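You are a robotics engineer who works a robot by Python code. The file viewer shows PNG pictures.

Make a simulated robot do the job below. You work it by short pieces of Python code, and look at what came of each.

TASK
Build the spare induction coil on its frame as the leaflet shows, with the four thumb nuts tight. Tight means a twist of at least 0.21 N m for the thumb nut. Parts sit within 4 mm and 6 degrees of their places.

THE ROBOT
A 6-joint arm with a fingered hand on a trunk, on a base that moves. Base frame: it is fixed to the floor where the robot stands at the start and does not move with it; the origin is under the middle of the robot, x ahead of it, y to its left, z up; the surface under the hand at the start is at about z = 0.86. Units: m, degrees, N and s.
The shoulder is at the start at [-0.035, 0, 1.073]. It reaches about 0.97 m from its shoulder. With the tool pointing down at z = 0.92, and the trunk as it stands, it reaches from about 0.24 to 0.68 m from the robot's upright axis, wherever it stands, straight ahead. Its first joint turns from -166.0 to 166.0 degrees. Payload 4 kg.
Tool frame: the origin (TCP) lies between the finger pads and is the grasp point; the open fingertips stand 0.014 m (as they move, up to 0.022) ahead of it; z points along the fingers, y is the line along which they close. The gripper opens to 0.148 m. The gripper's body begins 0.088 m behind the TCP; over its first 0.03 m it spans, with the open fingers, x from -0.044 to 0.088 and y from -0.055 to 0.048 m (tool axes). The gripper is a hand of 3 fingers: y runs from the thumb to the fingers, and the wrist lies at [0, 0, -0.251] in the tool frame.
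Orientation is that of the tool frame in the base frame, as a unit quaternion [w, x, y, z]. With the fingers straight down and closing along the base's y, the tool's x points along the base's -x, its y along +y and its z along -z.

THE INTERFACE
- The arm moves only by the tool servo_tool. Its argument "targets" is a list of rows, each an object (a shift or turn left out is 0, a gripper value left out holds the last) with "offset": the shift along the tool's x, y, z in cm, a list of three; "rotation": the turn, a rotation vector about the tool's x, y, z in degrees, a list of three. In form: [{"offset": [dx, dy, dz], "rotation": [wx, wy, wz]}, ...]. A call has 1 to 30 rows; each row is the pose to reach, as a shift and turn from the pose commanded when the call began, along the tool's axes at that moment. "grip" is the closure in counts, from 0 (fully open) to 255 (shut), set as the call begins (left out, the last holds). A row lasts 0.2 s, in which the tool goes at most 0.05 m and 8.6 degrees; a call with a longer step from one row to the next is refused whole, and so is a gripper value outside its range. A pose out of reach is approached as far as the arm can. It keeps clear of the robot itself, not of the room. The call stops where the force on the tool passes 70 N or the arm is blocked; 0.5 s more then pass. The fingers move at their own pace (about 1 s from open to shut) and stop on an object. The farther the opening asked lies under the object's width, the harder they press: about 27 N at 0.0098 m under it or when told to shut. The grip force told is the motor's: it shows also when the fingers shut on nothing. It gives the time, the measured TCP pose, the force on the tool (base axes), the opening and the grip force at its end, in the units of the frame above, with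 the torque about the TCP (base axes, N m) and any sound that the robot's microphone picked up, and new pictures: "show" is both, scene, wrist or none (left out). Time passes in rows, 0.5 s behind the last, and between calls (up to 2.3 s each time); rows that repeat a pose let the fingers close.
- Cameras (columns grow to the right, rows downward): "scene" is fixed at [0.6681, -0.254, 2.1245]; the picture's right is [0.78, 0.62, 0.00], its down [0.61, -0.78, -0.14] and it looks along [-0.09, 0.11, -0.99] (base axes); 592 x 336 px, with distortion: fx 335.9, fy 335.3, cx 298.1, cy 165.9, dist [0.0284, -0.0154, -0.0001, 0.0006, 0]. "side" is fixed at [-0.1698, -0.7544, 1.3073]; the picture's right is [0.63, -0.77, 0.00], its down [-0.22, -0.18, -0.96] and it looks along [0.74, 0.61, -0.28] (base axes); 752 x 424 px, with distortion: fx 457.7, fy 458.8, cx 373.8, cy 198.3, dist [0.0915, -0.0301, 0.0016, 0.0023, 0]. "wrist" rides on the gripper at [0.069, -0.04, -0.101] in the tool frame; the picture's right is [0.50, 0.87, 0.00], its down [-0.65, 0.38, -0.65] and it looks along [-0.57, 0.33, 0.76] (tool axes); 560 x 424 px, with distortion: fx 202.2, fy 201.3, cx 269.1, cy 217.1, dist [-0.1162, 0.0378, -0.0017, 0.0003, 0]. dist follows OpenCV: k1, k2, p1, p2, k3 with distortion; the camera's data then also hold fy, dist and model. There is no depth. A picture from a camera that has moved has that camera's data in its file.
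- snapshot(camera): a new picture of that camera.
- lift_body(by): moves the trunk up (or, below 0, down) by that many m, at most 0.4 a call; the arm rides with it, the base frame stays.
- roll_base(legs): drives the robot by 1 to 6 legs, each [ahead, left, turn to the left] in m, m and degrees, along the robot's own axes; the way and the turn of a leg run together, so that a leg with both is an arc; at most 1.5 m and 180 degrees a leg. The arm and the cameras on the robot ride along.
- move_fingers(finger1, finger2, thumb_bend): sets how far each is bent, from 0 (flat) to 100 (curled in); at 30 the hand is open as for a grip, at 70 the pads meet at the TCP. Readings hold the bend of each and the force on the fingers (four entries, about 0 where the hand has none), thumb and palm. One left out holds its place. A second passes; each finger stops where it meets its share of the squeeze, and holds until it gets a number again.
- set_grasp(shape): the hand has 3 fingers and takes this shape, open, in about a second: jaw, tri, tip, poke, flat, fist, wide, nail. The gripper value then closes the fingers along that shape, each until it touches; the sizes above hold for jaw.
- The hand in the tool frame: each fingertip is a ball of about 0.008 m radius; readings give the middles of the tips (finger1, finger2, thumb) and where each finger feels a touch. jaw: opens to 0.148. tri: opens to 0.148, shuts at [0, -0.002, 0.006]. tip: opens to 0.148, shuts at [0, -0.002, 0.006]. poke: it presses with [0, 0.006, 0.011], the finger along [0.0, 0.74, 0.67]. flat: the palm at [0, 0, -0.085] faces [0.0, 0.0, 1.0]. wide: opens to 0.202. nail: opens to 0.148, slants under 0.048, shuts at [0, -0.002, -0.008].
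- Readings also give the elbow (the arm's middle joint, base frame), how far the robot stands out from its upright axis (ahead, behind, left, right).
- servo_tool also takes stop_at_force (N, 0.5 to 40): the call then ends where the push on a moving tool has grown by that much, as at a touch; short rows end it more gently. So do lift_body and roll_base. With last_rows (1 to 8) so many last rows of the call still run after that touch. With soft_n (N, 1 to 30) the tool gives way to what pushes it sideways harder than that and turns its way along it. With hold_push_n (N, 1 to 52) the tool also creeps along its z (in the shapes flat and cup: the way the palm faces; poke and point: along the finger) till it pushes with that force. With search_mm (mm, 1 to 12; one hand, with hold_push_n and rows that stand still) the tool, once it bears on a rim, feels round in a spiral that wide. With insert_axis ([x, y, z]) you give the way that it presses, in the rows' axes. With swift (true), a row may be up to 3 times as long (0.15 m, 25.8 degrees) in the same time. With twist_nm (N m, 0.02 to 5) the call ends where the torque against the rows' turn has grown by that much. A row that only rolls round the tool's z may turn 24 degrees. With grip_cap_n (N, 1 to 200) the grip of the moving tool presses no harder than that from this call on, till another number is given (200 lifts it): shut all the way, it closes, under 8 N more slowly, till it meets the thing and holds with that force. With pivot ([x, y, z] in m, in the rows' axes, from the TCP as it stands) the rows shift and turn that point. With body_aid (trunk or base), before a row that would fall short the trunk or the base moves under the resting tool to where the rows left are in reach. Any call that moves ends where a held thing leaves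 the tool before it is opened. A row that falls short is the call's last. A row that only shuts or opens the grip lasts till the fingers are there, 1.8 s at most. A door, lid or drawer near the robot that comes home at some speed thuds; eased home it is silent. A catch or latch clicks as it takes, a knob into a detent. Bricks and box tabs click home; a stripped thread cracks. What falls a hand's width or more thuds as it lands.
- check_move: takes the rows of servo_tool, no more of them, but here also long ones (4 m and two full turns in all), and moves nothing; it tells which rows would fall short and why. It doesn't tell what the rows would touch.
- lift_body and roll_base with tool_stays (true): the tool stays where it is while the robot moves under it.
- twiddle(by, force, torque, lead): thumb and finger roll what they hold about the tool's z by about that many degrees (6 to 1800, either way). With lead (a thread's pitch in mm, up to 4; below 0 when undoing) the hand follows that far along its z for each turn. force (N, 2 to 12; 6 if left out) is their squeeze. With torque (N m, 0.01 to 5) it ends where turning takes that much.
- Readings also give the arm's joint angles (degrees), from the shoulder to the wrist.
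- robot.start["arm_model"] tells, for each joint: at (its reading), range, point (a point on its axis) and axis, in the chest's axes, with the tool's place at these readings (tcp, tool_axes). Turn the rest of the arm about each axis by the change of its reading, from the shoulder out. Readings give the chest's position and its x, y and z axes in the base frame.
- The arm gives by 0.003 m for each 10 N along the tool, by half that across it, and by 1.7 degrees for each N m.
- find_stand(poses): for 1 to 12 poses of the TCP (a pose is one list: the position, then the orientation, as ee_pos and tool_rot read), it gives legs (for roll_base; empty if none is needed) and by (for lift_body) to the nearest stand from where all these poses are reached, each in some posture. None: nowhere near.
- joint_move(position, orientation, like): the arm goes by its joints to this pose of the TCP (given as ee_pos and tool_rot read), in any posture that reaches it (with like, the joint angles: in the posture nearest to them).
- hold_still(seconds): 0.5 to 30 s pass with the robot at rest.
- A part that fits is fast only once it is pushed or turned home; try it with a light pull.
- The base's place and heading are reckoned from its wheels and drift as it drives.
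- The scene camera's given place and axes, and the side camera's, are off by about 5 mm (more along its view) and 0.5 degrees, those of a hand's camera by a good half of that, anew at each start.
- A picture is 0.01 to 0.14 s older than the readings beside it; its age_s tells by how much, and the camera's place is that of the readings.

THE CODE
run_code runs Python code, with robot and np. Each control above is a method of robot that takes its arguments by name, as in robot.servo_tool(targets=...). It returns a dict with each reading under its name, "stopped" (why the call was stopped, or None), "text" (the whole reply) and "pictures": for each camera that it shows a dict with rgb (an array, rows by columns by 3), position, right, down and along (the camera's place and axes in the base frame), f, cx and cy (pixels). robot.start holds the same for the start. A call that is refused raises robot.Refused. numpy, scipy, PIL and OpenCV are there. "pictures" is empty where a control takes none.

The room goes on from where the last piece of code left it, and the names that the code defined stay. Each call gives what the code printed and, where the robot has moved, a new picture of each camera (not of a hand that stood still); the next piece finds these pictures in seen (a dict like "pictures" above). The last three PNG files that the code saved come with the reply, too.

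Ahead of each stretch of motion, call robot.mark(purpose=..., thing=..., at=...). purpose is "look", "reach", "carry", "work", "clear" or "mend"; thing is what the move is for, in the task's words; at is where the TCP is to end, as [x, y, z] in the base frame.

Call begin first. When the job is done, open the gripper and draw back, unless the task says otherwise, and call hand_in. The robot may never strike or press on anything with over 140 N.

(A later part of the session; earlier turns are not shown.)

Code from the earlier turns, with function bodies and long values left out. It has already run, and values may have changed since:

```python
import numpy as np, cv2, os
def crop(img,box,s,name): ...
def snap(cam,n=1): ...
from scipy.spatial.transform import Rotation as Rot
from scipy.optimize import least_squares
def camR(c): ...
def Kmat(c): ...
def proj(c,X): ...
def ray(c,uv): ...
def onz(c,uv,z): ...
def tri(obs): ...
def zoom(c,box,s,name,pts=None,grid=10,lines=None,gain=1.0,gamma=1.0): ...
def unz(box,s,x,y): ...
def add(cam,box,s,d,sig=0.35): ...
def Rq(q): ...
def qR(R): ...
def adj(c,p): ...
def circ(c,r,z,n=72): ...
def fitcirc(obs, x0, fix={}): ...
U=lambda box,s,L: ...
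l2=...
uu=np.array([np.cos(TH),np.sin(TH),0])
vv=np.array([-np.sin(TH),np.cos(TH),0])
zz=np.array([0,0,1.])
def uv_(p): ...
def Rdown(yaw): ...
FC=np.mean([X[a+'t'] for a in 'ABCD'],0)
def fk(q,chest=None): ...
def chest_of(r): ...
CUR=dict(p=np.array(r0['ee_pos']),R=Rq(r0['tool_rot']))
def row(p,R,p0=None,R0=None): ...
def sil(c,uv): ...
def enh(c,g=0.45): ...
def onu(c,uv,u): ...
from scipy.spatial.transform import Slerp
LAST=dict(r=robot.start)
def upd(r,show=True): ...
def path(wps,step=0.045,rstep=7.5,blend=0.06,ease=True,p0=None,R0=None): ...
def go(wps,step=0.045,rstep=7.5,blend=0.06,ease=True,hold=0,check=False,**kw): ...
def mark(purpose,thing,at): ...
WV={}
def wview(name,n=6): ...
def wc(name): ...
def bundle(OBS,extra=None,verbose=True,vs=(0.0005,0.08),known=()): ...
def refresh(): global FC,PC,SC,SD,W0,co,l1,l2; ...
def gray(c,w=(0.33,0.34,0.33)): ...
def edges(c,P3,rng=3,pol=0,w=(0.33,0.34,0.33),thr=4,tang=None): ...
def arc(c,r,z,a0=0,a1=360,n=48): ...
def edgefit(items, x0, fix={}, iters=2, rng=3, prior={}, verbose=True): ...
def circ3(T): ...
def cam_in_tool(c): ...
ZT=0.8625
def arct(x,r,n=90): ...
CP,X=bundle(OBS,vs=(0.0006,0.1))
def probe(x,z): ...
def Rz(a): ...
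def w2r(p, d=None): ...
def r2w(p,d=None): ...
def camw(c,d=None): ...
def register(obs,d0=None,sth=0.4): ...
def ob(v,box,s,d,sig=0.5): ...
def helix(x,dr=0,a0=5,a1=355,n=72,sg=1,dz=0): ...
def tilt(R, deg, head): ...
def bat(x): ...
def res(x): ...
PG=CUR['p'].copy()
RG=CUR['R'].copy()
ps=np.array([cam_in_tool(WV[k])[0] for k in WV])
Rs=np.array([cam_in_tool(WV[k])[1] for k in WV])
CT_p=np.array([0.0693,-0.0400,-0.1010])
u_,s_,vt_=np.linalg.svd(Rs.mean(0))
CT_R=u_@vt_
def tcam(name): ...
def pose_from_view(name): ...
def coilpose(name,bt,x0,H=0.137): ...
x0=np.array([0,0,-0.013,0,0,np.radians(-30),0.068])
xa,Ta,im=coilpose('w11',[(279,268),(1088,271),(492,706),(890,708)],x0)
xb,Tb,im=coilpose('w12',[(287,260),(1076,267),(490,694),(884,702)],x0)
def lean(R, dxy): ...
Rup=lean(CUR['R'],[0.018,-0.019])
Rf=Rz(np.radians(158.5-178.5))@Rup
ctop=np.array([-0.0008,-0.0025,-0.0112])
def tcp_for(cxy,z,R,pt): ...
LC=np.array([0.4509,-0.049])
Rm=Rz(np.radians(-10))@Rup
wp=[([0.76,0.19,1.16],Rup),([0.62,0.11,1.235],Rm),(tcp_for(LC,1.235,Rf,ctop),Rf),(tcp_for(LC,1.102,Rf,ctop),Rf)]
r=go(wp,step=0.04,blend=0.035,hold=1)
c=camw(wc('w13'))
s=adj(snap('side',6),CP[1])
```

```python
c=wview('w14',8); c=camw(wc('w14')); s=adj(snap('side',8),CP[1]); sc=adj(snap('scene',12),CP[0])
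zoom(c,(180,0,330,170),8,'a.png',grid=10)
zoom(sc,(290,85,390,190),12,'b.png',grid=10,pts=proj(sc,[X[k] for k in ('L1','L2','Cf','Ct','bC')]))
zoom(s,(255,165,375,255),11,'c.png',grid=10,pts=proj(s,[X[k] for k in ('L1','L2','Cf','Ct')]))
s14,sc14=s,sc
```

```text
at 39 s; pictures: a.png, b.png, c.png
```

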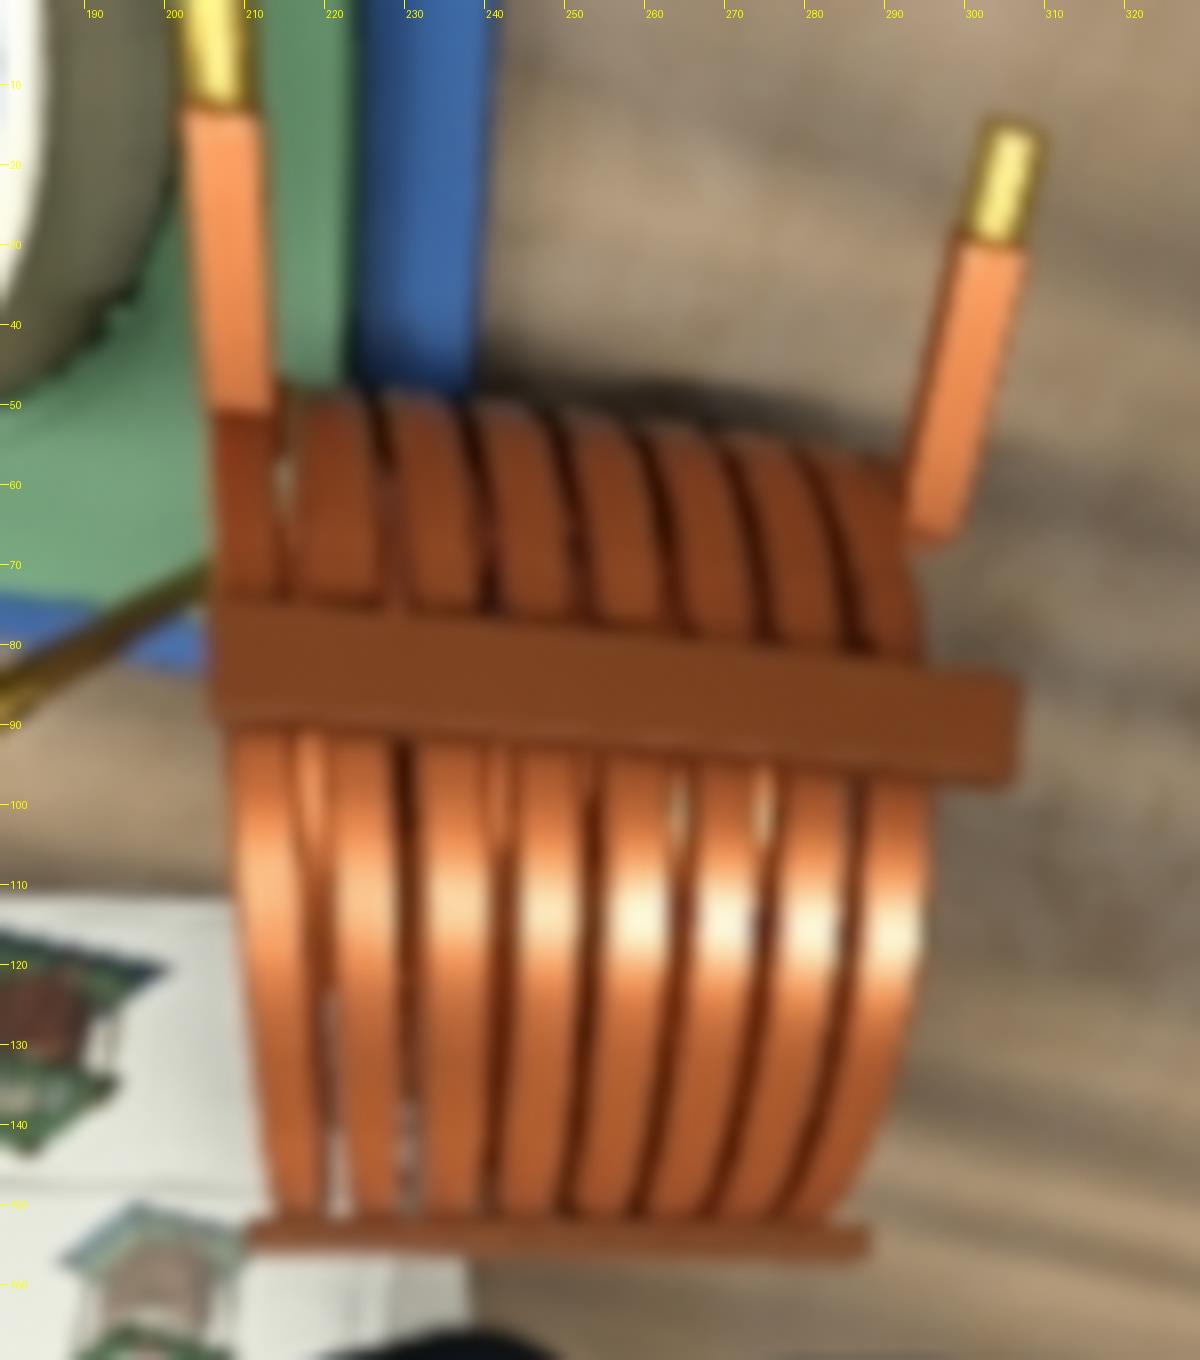

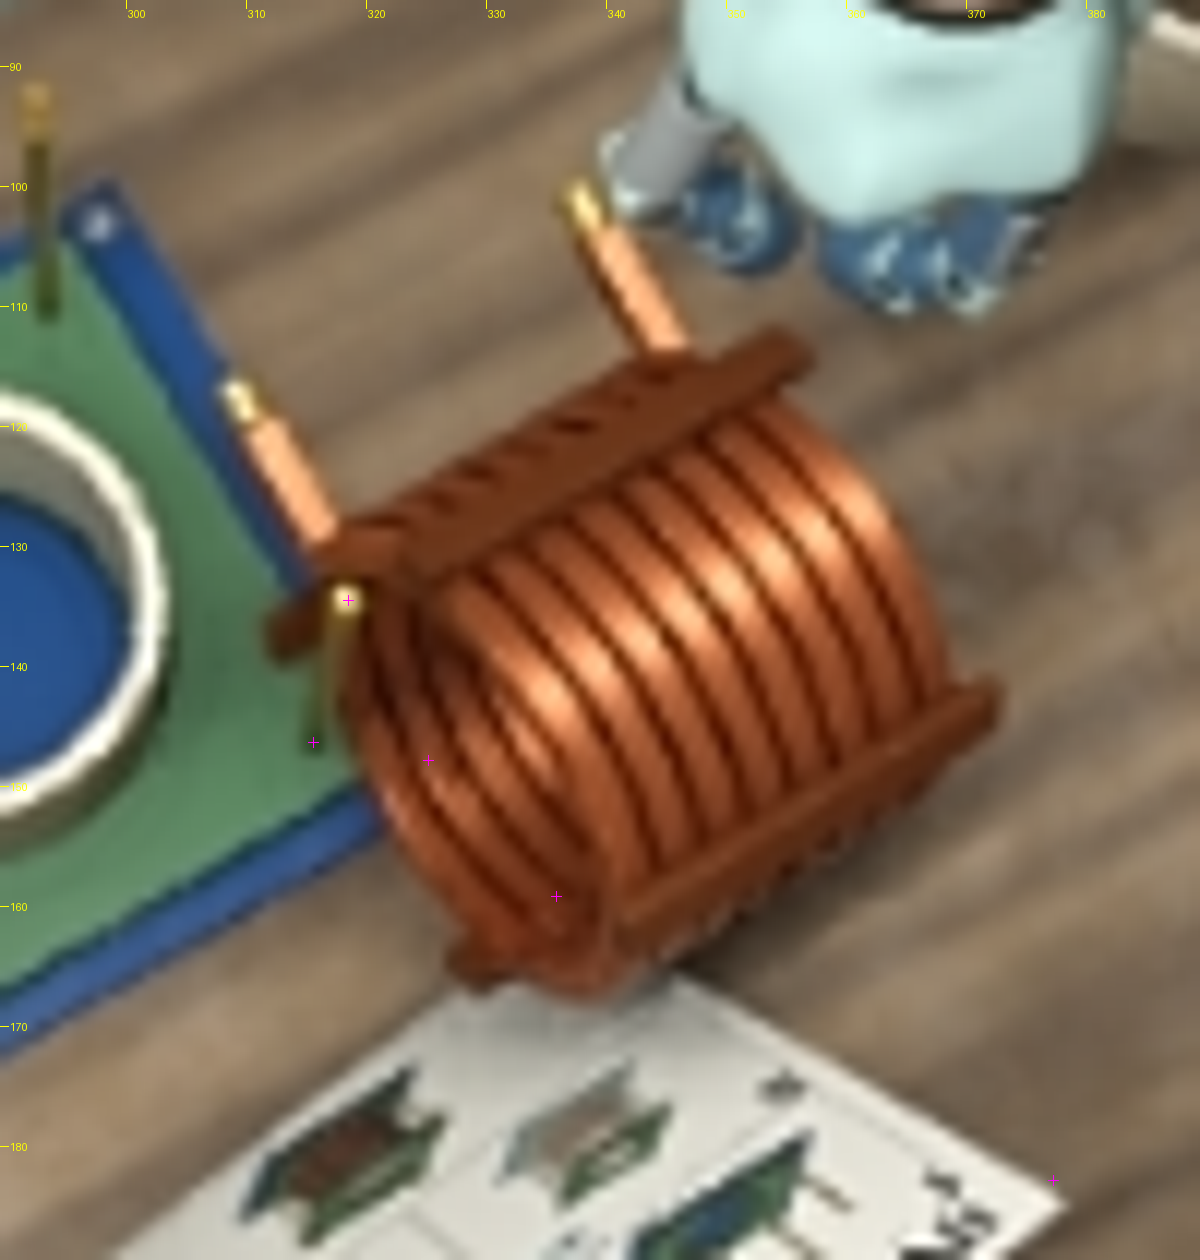

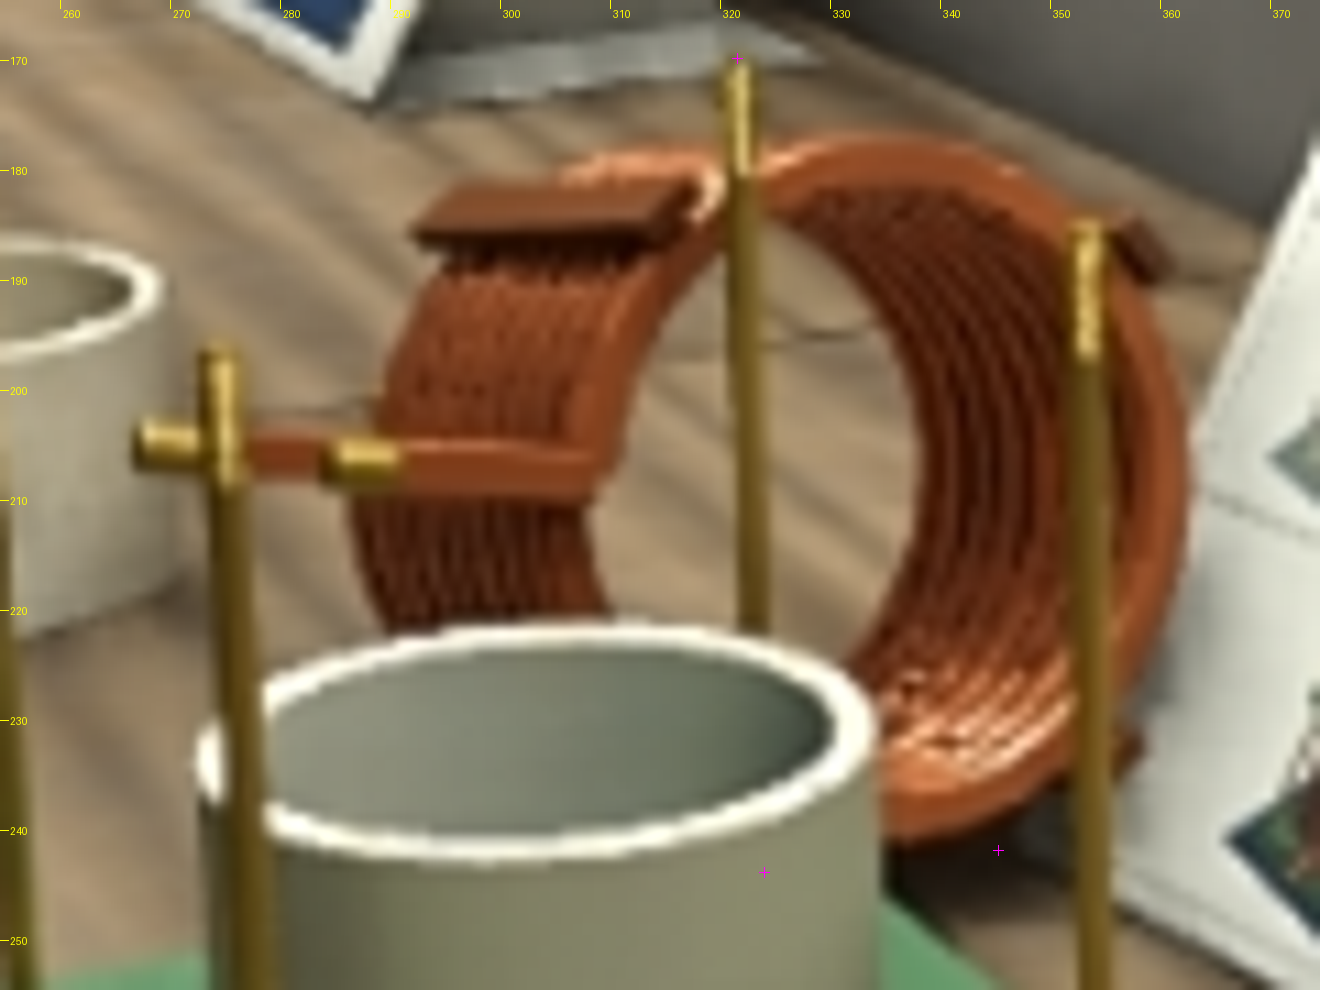

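```python
def CB(ang,e,r=0.084): a=np.radians(ang); return np.array([r*np.cos(a),r*np.sin(a),0.068*e])
def CL(r,e): return np.array([r,0,0.0645*e])
# coil frame: x = leads (about -u), z = toward -v (e=+1), y = z cross x
R0c=np.c_[-uu,np.cross(-vv,-uu),-vv]; print('y',R0c[:,1])
up=1 if R0c[2,1]>0 else -1
c=camw(wc('w14'))
O=[(c,CB(45*up,1,.088),unz((180,0),8,210,659)),(c,CB(45*up,-1,.088),unz((180,0),8,1018,733)),(c,CB(135*up,1),unz((180,0),8,247,1240)),(c,CB(135*up,-1),unz((180,0),8,870,1243)),
   (c,CL(.113,1),unz((180,0),8,220,112)),(c,CL(.113,-1),unz((180,0),8,990,245)),(c,CL(.131,-1),unz((180,0),8,1015,125)),
   (sc14,CL(.13,1),unz((290,85),12,232,385)),(sc14,CL(.13,-1),unz((290,85),12,577,190)),(sc14,CB(45*up,-1),unz((290,85),12,795,345)),(sc14,CB(135*up,-1),unz((290,85),12,990,700)),(sc14,CB(-45*up,1),unz((290,85),12,283,640)),(sc14,CB(-135*up,1),unz((290,85),12,470,968)),
   (s14,CL(.13,1),unz((255,165),11,332,462)),(s14,CL(.13,-1),unz((255,165),11,145,442)),(s14,CB(45*up,1),unz((255,165),11,675,215)),(s14,CB(45*up,-1),unz((255,165),11,435,210)),(s14,CB(135*up,1),unz((255,165),11,1142,250)),(s14,CB(-135*up,1),unz((255,165),11,1128,755))]
def fitpose(O,p0,R0):
    def res(x):
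        R=Rot.from_rotvec(x[3:]).as_matrix()@R0
        return np.concatenate([proj(cc,x[:3]+R@P)[0]-uv for cc,P,uv in O])
    s=least_squares(res,np.r_[p0,0,0,0],loss='soft_l1'); print(np.round(s.fun,1)); return s.x[:3],Rot.from_rotvec(s.x[3:]).as_matrix()@R0
KP,KR=fitpose(O,[0.62,0.08,0.95],R0c)
T2=np.array([uu,vv,zz])
print('centre',KP,T2@KP); print('axes in u,v,z (columns: lead, y, top)\n',T2@KR)
for a in (45,135,-45,-135):
    for e in (1,-1): print(a,e,T2@(KP+KR@CB(a,e,0.088)))
for e in (1,-1): print('lead',T2@(KP+KR@CL(.13,e)))
for k in ('Ct','Bt','L1','L2','L3','L4'): print(k,T2@X[k])
print('l2',uv_(l2),'n1',uv_(X['n1']),'FC',uv_(FC))
zoom(s14,(335,125,545,320),5,'a.png',pts=proj(s14,[X[k] for k in ('L1','L2','L3','L4')]))
zoom(sc14,(235,150,395,285),7,'b.png',pts=proj(sc14,[X[k] for k in ('L1','L2','L3','L4')]))
```

```text
y [ 0.  0. -1.]
[ 0.2 -0.9 -0.6 -1.5  1.4 -0.5 -1.7  0.  -0.2  3.5 -0.7  2.2  0.1  0.1  0.2  0.1  0.2 -0.1 -0.3 -0.3  0.2 -0.2 -0.4 -0.4  0.  -0.1  0.3 -0.2 -0.6 -0.4 -0.7
 -0.8  0.1 -0.2 -0.3 -0.3 -2.1  0.4]
centre [0.6222 0.0623 0.9526] [0.5561 0.286  0.9526]
axes in u,v,z (columns: lead, y, top)
 [[-0.9788 -0.198   0.0523]
 [-0.0083 -0.2166 -0.9762]
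 [ 0.2046 -0.956   0.2104]]
45 1 [0.4864 0.2057 0.9202]
45 -1 [0.4793 0.3384 0.8916]
135 1 [0.6082 0.2067 0.8947]
135 -1 [0.6011 0.3395 0.8661]
-45 1 [0.511  0.2326 1.0392]
-45 -1 [0.5039 0.3654 1.0105]
-135 1 [0.6329 0.2337 1.0137]
-135 -1 [0.6257 0.3664 0.9851]
lead [0.4322 0.222  0.9928]
lead [0.4255 0.3479 0.9657]
Ct [0.5191 0.2032 1.0737]
Bt [0.354  0.2035 1.0738]
L1 [0.7462 0.2688 1.1255]
L2 [0.5976 0.248  0.8633]
L3 [ 0.8058 -0.149   1.1255]
L4 [ 0.6564 -0.17    0.8642]
l2 [0.4357 0.5931] n1 [0.5968 0.654 ] FC [0.4366 0.1208]
at 39 s; pictures: a.png, b.png
```

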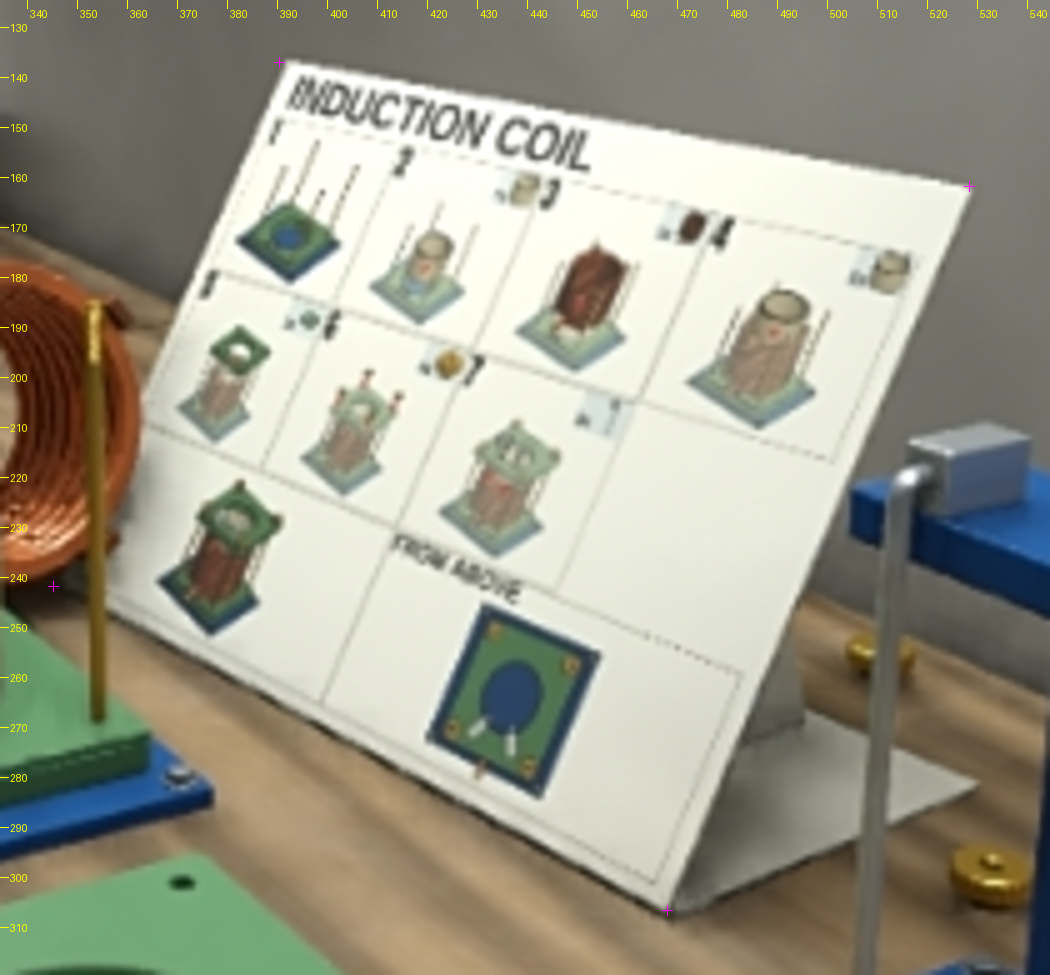

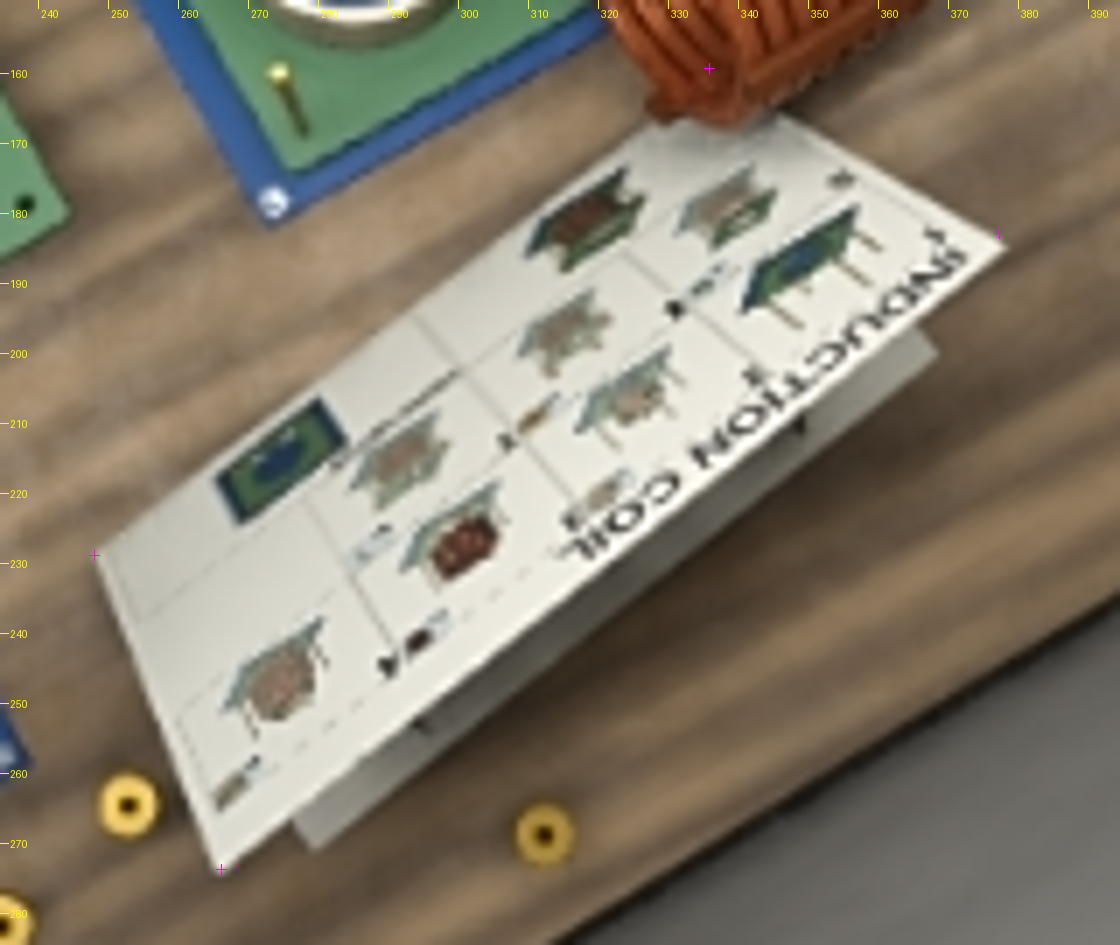

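```python
def ik(p,R,q0=None,chest=None):
    chest=chest_of(LAST['r']) if chest is None else chest
    q0=np.array(LAST['r']['joint angles'] if q0 is None else q0,float); I=[0,1,3,4,5,6]
    def res(x):
        q=q0.copy(); q[I]=x; pp,RR,_=fk(q,chest); return np.r_[(pp-p)*1000,np.degrees(Rot.from_matrix(RR.T@R).as_rotvec())*3]
    s=least_squares(res,q0[I]); q=q0.copy(); q[I]=s.x; return q,np.linalg.norm(s.fun)
def seg(a,b,r,n=6): return [(a+(b-a)*t,r) for t in np.linspace(0,1,n)]
def hand_spheres(rt,zt=0.006):
    rt=np.broadcast_to(rt,3); S=[]
    for ang,r in zip((30,150,270),rt):
        d=np.array([np.cos(np.radians(ang)),np.sin(np.radians(ang)),0]); P=lambda a,b:d*a+np.array([0,0,b])
        b=np.array([0.032,-0.092]); k2=np.array([r+0.003,zt-0.022]); D=np.linalg.norm(k2-b); A=np.arccos(np.clip((0.0615**2+D*D-0.0335**2)/(2*0.0615*D),-1,1))
        t=np.arctan2(k2[0]-b[0],k2[1]-b[1])+A; k1=b+0.0615*np.array([np.sin(t),np.cos(t)])
        S+=seg(P(*b),P(*k1),0.011)+seg(P(*k1),P(*k2),0.0105,4)+seg(P(*k2),P(r+0.003,zt-0.002),0.0105,3)
        S+=[(P(0.033,-0.105),0.019)]
    S+=seg(np.array([0,0,-0.125]),np.array([0,0,-0.19]),0.042,3)+[(np.array([0,0,-0.205]),0.048)]
    S+=[(np.array([0.075,-0.043,-0.112]),0.018),(np.array([0.082,-0.047,-0.122]),0.018),(np.array([0.05,-0.029,-0.12]),0.008)]
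    return S
def arm_spheres(q,chest=None):
    chest=chest_of(LAST['r']) if chest is None else chest
    p,R,P=fk(q,chest); S=seg(P[1],P[2],0.075,3)+seg(P[2],P[3],0.066,6)+seg(P[3],P[4],0.052,3)+seg(P[4],P[5],0.042,9)+[(P[5],0.052)]
    return S
def d_seg(p,a,b): t=np.clip((p-a)@(b-a)/((b-a)@(b-a)),0,1); return np.linalg.norm(p-a-t*(b-a))
def d_rect(p,o,e1,e2):
    a=np.clip((p-o)@e1/(e1@e1),0,1); b=np.clip((p-o)@e2/(e2@e2),0,1); return np.linalg.norm(p-o-a*e1-b*e2)
LF={k:X[k].copy() for k in ('L1','L2','L3','L4')}; LF['L1']+=0.007*uu; LF['L2']+=0.007*uu
def obstacles():
    O={a:(lambda p,a=a:d_seg(p,X[a+'f'],X[a+'t'])-0.0035) for a in 'ABCD'}
    O['leaf']=lambda p:d_rect(p,LF['L4'],LF['L2']-LF['L4'],LF['L3']-LF['L4'])
    O['table']=lambda p:p[2]-ZT if p@uu>0.245 else 1
    O['wall']=lambda p:0.949-p@uu
    return O
def clear(p,R,rt,q=None,O=None,skip=()):
    O=obstacles() if O is None else O
    S=[(r2w(p+R@c),r) for c,r in hand_spheres(rt)]+([(r2w(c),r) for c,r in arm_spheres(q)] if q is not None else [])
    out={k:min(f(c)-r for c,r in S) for k,f in O.items() if k not in skip}
    return {k:round(float(v),3) for k,v in out.items() if v<0.04}
A0=KR[:,2]; AX=np.cross(A0,zz); AX/=np.linalg.norm(AX); UP=np.cross(AX,A0)   # AX: tipping axis, UP: radial up
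el0=np.degrees(np.arcsin(A0[2])); print('elev',el0,'AX',T2@AX,'UP',T2@UP)
EDGE=KP+A0*(0.068-0.0035)+UP*0.068      # inner edge of the wall at the raised end
PIV=KP-A0*0.065-UP*0.080; print('edge',T2@EDGE,'pivot',T2@PIV)
def rotA(deg): return Rot.from_rotvec(AX*np.radians(deg)).as_matrix()
def handR(el): # hand pointing into the coil, el degrees below the horizontal
    M=rotA(el-el0); z=-(M@A0); y=M@UP; return np.c_[np.cross(y,z),y,z]
for el in (30,35,40,45,50):
    R=handR(el); p=w2r(EDGE-R@np.array([0,-0.017,-0.010])); q,e=ik(p,R,[35,10,0,80,-50,100,-60])
    print(el,T2@p,np.round(q),round(e,2),clear(p,R,0.035,q),clear(p-R[:,2]*0.03,R,0.035),clear(p-R[:,2]*0.06,R,0.035))
```

```text
elev 12.143986045325132 AX [-0.9986 -0.0535  0.    ] UP [-0.0112  0.2101  0.9776]
edge [0.5587 0.2374 1.0327] pivot [0.5536 0.3327 0.8607]
30 [0.5588 0.2576 1.0424] [  62.   28.    0.   93.   47.  105. -146.] 0.0 {'C': 0.008} {'C': 0.007} {'C': 0.005, 'D': 0.028}
35 [0.5587 0.2584 1.0409] [  61.   25.    0.   94.   45.  101. -145.] 0.0 {'C': 0.012} {'C': 0.012} {'C': 0.009, 'D': 0.038}
40 [0.5587 0.259  1.0393] [  60.   23.    0.   95.   43.   98. -144.] 0.0 {'C': 0.016} {'C': 0.016} {'C': 0.013}
45 [0.5587 0.2595 1.0376] [  59.   20.    0.   96.   40.   94. -143.] 0.0 {'C': 0.02} {'C': 0.02} {'C': 0.017}
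50 [0.5587 0.2599 1.0359] [  58.   18.    0.   97.   38.   90. -141.] 0.0 {'C': 0.024} {'C': 0.025} {'C': 0.021}
at 39 s; pictures: none, as the robot has not moved
```

```python
EL=38; Rh=handR(EL); Pp=w2r(EDGE-Rh@np.array([0,-0.018,-0.010]))+0.002*uu
pre=Pp-Rh[:,2]*0.045
Rmid=Slerp([0,1],Rot.from_matrix([CUR['R'],Rh]))(0.75).as_matrix()
wp=[(pre+[0,0,0.055]-vv*0.02,Rmid),(pre,Rh)]
ps=go(wp,check=True,step=0.035,rstep=6.5,blend=0.04); q=None
for i,(p,R) in enumerate(ps):
    q,e=ik(p,R,q); print(i,np.round(q),clear(p,R,0.082 if i<4 else 0.035,q))
```

```text
11 every row is in reach
fingertips at the last pose, as now bent (base frame): [[0.602, 0.012, 1.065], [0.615, 0.008, 1.065], [0.605, -0.002, 1.051]]
0 [ 40.  -9.   0.  86.  10.  91. -88.] {}
1 [ 46.  -7.   0.  88.  16.  91. -97.] {}
2 [  51.   -4.    0.   88.   22.   91. -105.] {}
3 [  55.   -0.    0.   88.   27.   93. -112.] {}
4 [  59.    4.    0.   88.   30.   95. -119.] {}
5 [  61.    9.    0.   86.   33.   97. -124.] {}
6 [  63.   14.    0.   85.   36.  100. -129.] {'C': 0.039}
7 [  64.   18.    0.   84.   38.  103. -134.] {'C': 0.034}
8 [  64.   22.    0.   85.   40.  104. -138.] {'C': 0.027}
9 [  64.   25.    0.   86.   42.  105. -141.] {'C': 0.017}
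10 [  64.   26.    0.   86.   43.  105. -143.] {'C': 0.012}
at 39 s; pictures: scene, wrist, side
```

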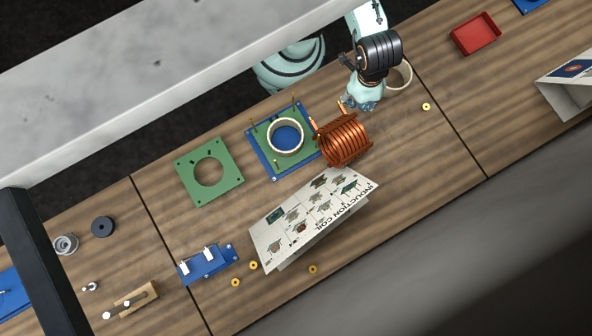

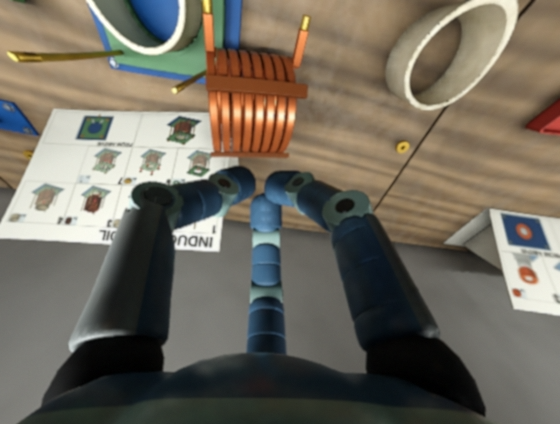

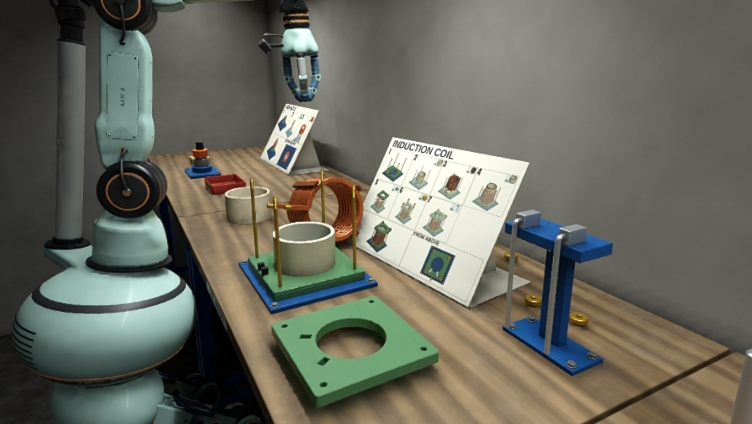

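```python
Pp=Pp+0.002*uu; pre=Pp-Rh[:,2]*0.045
mark('mend','coil',Pp)
upd(robot.set_grasp(shape='jaw'),show=False)
wp=[(pre+[0,0,0.055]-vv*0.02,Rmid),(pre,Rh)]
r=go(wp,step=0.035,rstep=6.5,blend=0.04,grip=162,hold=1); print(r['fingertips'],pre)
c=wview('w15'); c=camw(wc('w15')); s=adj(snap('side',6),CP[1])
def ring(e,r,P=None,R=None):
    P=KP if P is None else P; R=KR if R is None else R
    a=np.linspace(0,2*np.pi,73); return P+np.c_[r*np.cos(a),r*np.sin(a),np.full(73,e)]@R.T
zoom(c,(0,0,560,424),2.6,'a.png',grid=20,lines=[proj(c,ring(0.0645,r_)) for r_ in (0.068,0.080)],pts=proj(c,[EDGE,X['Ct']]))
zoom(s,(255,95,405,255),7,'b.png',grid=10)
```

```text
t 43.9 p [0.6089, 0.002, 1.0678] yaw 71.48 z-axis [ 0.2494  0.7508 -0.6117] F [-0.1, -0.3, 0.0] T [-0.03, 0.01, -0.01] w 0.0543 gf 0.0 stop None
   q [63.2, 26.3, 0.0, 85.6, 42.9, 105.2, -142.2] bend [55.0, 55.0, 55.0] ff [0.0, 0.0, 0.0, 0.0, 0.0, 0.0]
   >> joints allow a turn about the tool's z of: [310.0, -30.0]
[[0.0298, 0.0178, 0.0056], [-0.0302, 0.018, 0.006], [0.0006, -0.0348, 0.0057]] [0.6074 0.0015 1.0684]
at 44 s; pictures: scene, wrist, side, a.png, b.png
```

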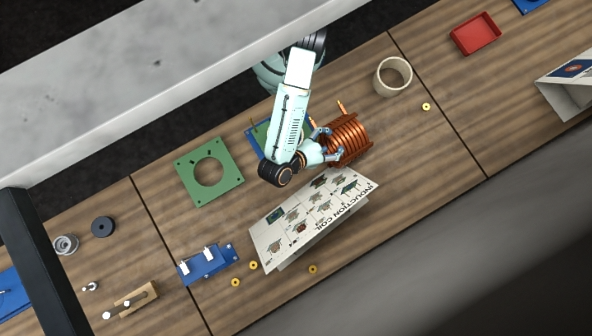

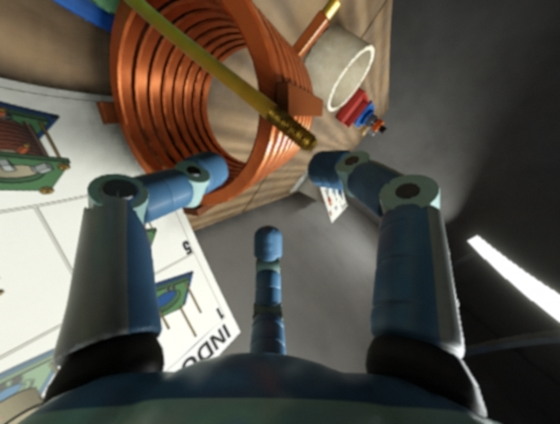

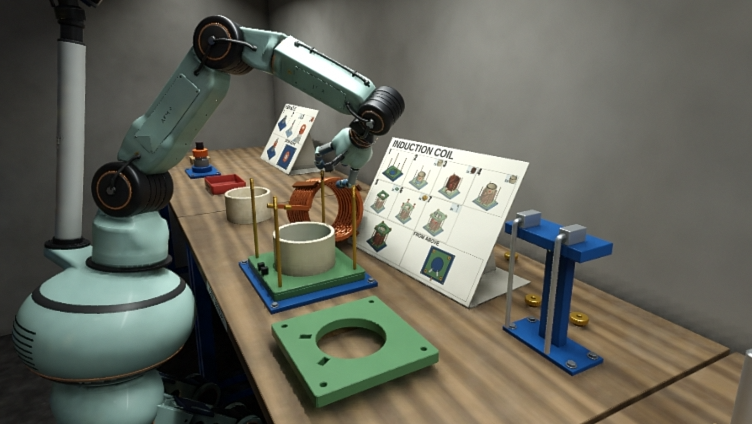

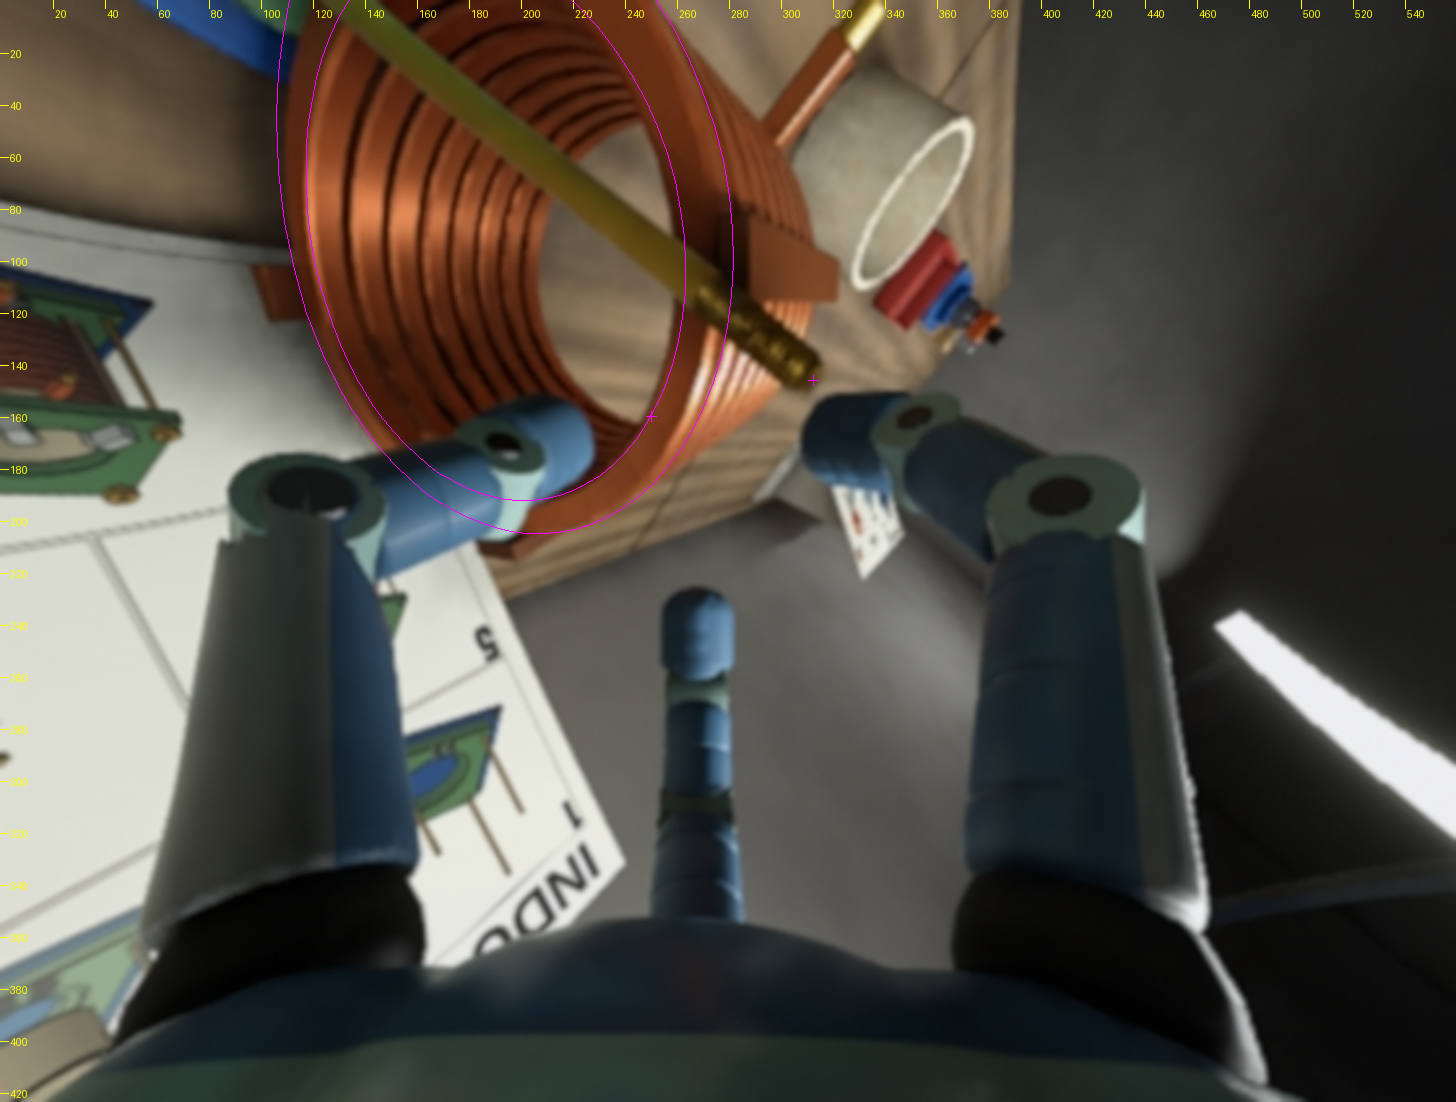

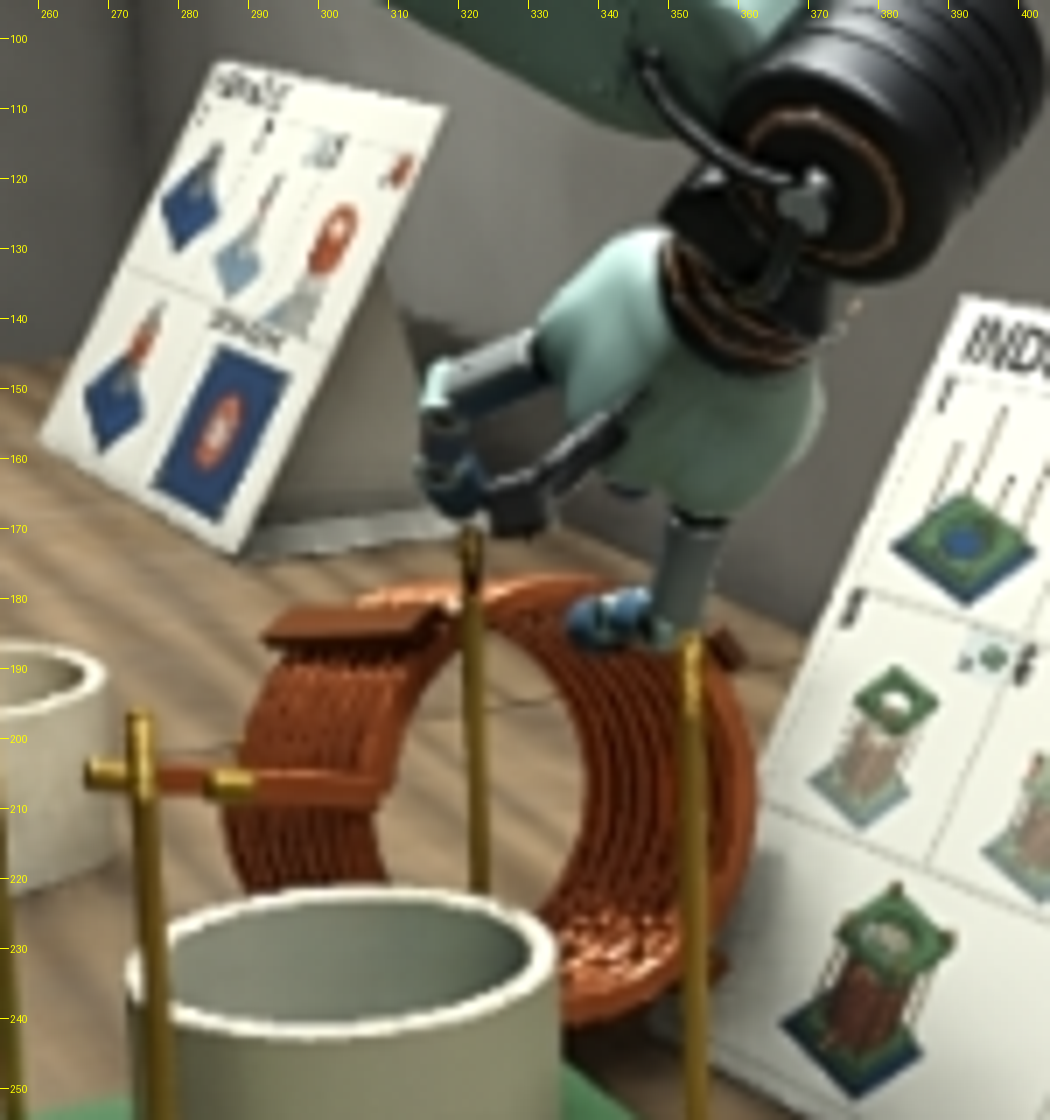

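```python
mark('mend','coil',Pp)
r=go([(Pp-Rh[:,1]*0.0012,Rh)],step=0.01,stop_at_force=6)
if not r['stopped']:
    r=upd(robot.servo_tool(targets=[{}],grip=255,grip_cap_n=12)); print(r['fingertips'])
c=wview('w16'); c=camw(wc('w16')); s=adj(snap('side',6),CP[1])
zoom(c,(0,0,560,424),2.6,'a.png',grid=20,lines=[proj(c,ring(0.0645,r_)) for r_ in (0.068,0.080)],pts=proj(c,[EDGE,X['Ct']]))
```

```text
t 46.0 p [0.6185, 0.0355, 1.0391] yaw 71.39 z-axis [ 0.2513  0.7415 -0.6221] F [0.5, -1.1, 0.0] T [0.01, 0.02, 0.02] w 0.0543 gf 0.1 stop None
   q [60.0, 23.8, 0.0, 93.8, 43.6, 98.5, -144.2] bend [55.0, 55.0, 55.0] ff [0.0, 0.0, 0.0, 0.1, 0.1, 0.0]
   >> joints allow a turn about the tool's z of: [310.0, -20.0]
t 48.1 p [0.6177, 0.0349, 1.0413] yaw 71.59 z-axis [ 0.2485  0.7453 -0.6187] F [-1.8, 0.7, 4.3] T [0.16, -0.07, -0.03] w 0.0185 gf 11.7 stop None
   q [60.0, 23.9, 0.0, 93.7, 43.7, 98.7, -144.2] bend [68.0, 71.0, 65.0] ff [7.9, 8.7, 0.0, 0.1, 11.7, 0.0]
   >> mean force: [-0.08, 0.14, 0.85]
   >> touch: [[0.0112, 0.0054, 0.0129], [-0.0055, 0.005, 0.0107], [0.0003, -0.0107, 0.0032]]
   >> joints allow a turn about the tool's z of: [310.0, -20.0]
[[0.01, 0.0099, 0.0046], [-0.0065, 0.0091, 0.0013], [0.0004, -0.0151, 0.0054]]
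at 48 s; pictures: scene, wrist, side, a.png
```

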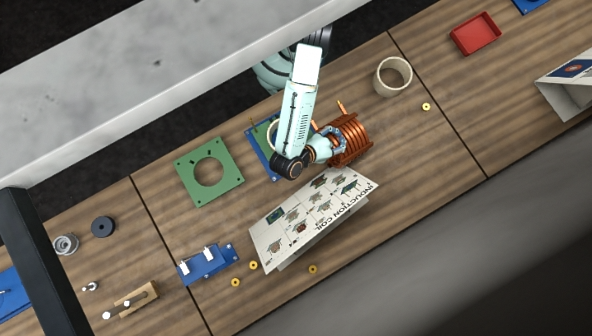

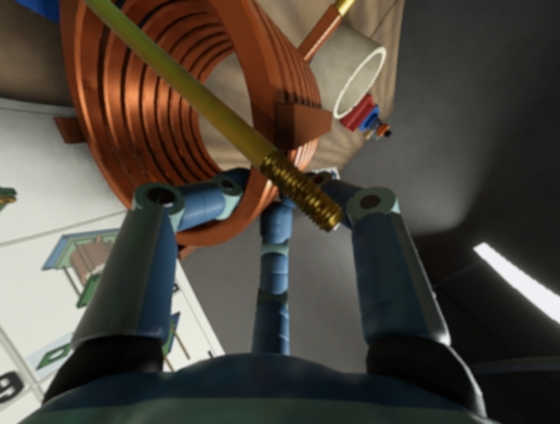

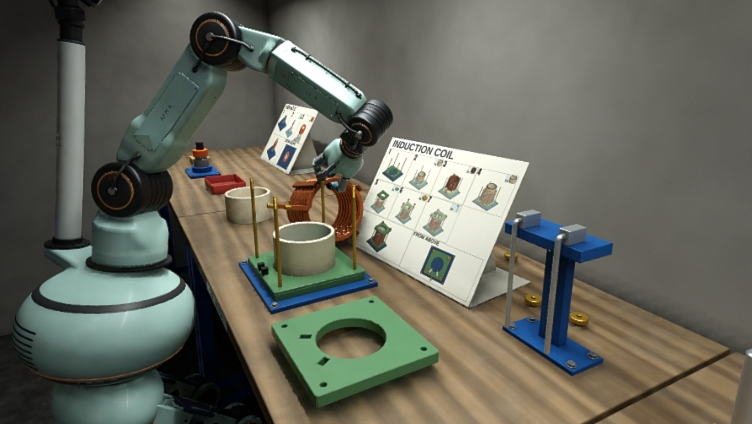

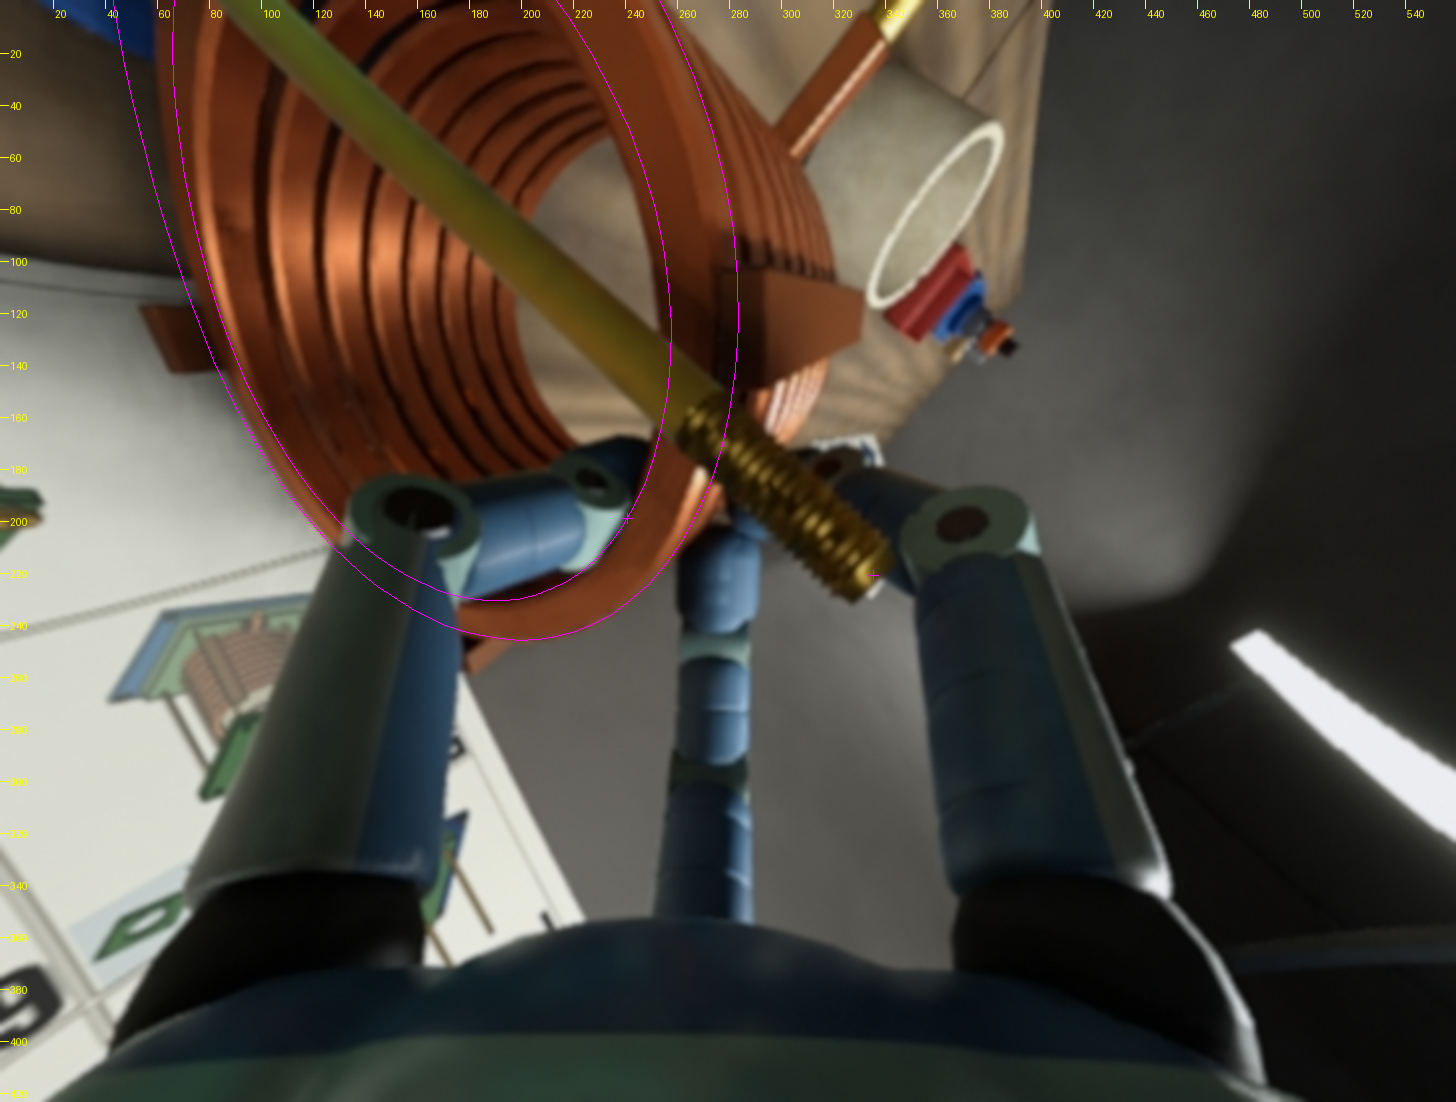

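```python
PIVr=w2r(PIV); CP0=np.array([0,-0.004,0.004])
C0=CUR['p']+CUR['R']@CP0; Rh0=CUR['R'].copy()
def tip_pose(th,hand_th,dr=0.0):
    v=rotA(th)@(C0-PIVr); v=v*(1+dr/np.linalg.norm(v)); R=rotA(hand_th)@Rh0
    return PIVr+v-R@CP0,R
ths=[1.5,4,7,10,13,16,19,22,24.5,26]
ps=[tip_pose(t,0) for t in ths]; ps.append(ps[-1])
mark('mend','coil',tip_pose(78,52)[0])
r=upd(robot.servo_tool(targets=[row(p,R) for p,R in ps],grip_cap_n=16)); print(r['fingertips'],ps[-1][0])
c=wview('w17'); c=camw(wc('w17')); s=adj(snap('side',6),CP[1])
P1=PIV+rotA(26)@(KP-PIV); R1=rotA(26)@KR
zoom(c,(0,0,560,424),2.6,'a.png',grid=20,lines=[proj(c,ring(0.0645,r_,P1,R1)) for r_ in (0.068,0.080)])
zoom(s,(245,115,385,255),8,'b.png',grid=10,lines=[proj(s,ring(e_,0.08,P1,R1)) for e_ in (0.062,-0.062)])
```

```text
t 50.5 p [0.6429, 0.113, 1.054] yaw 71.29 z-axis [ 0.2474  0.7395 -0.626 ] F [-4.8, 0.4, -0.2] T [-0.12, 0.08, -0.05] w 0.0175 gf 15.7 stop None
   q [52.6, 15.1, 0.0, 103.3, 47.3, 93.2, -140.0] bend [71.0, 71.0, 66.0] ff [12.3, 13.1, 0.0, 0.0, 16.1, 0.0]
   >> touch: [[0.0042, 0.0049, 0.0023], [-0.0017, 0.0048, 0.0014], [0.0005, -0.0094, 0.0043]]
   >> joints allow a turn about the tool's z of: [310.0, -30.0]
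[[0.0067, 0.0075, 0.002], [-0.0049, 0.0083, 0.0005], [0.0001, -0.0132, 0.0041]] [0.6444 0.115  1.0572]
at 50 s; pictures: scene, wrist, side, a.png, b.png
```

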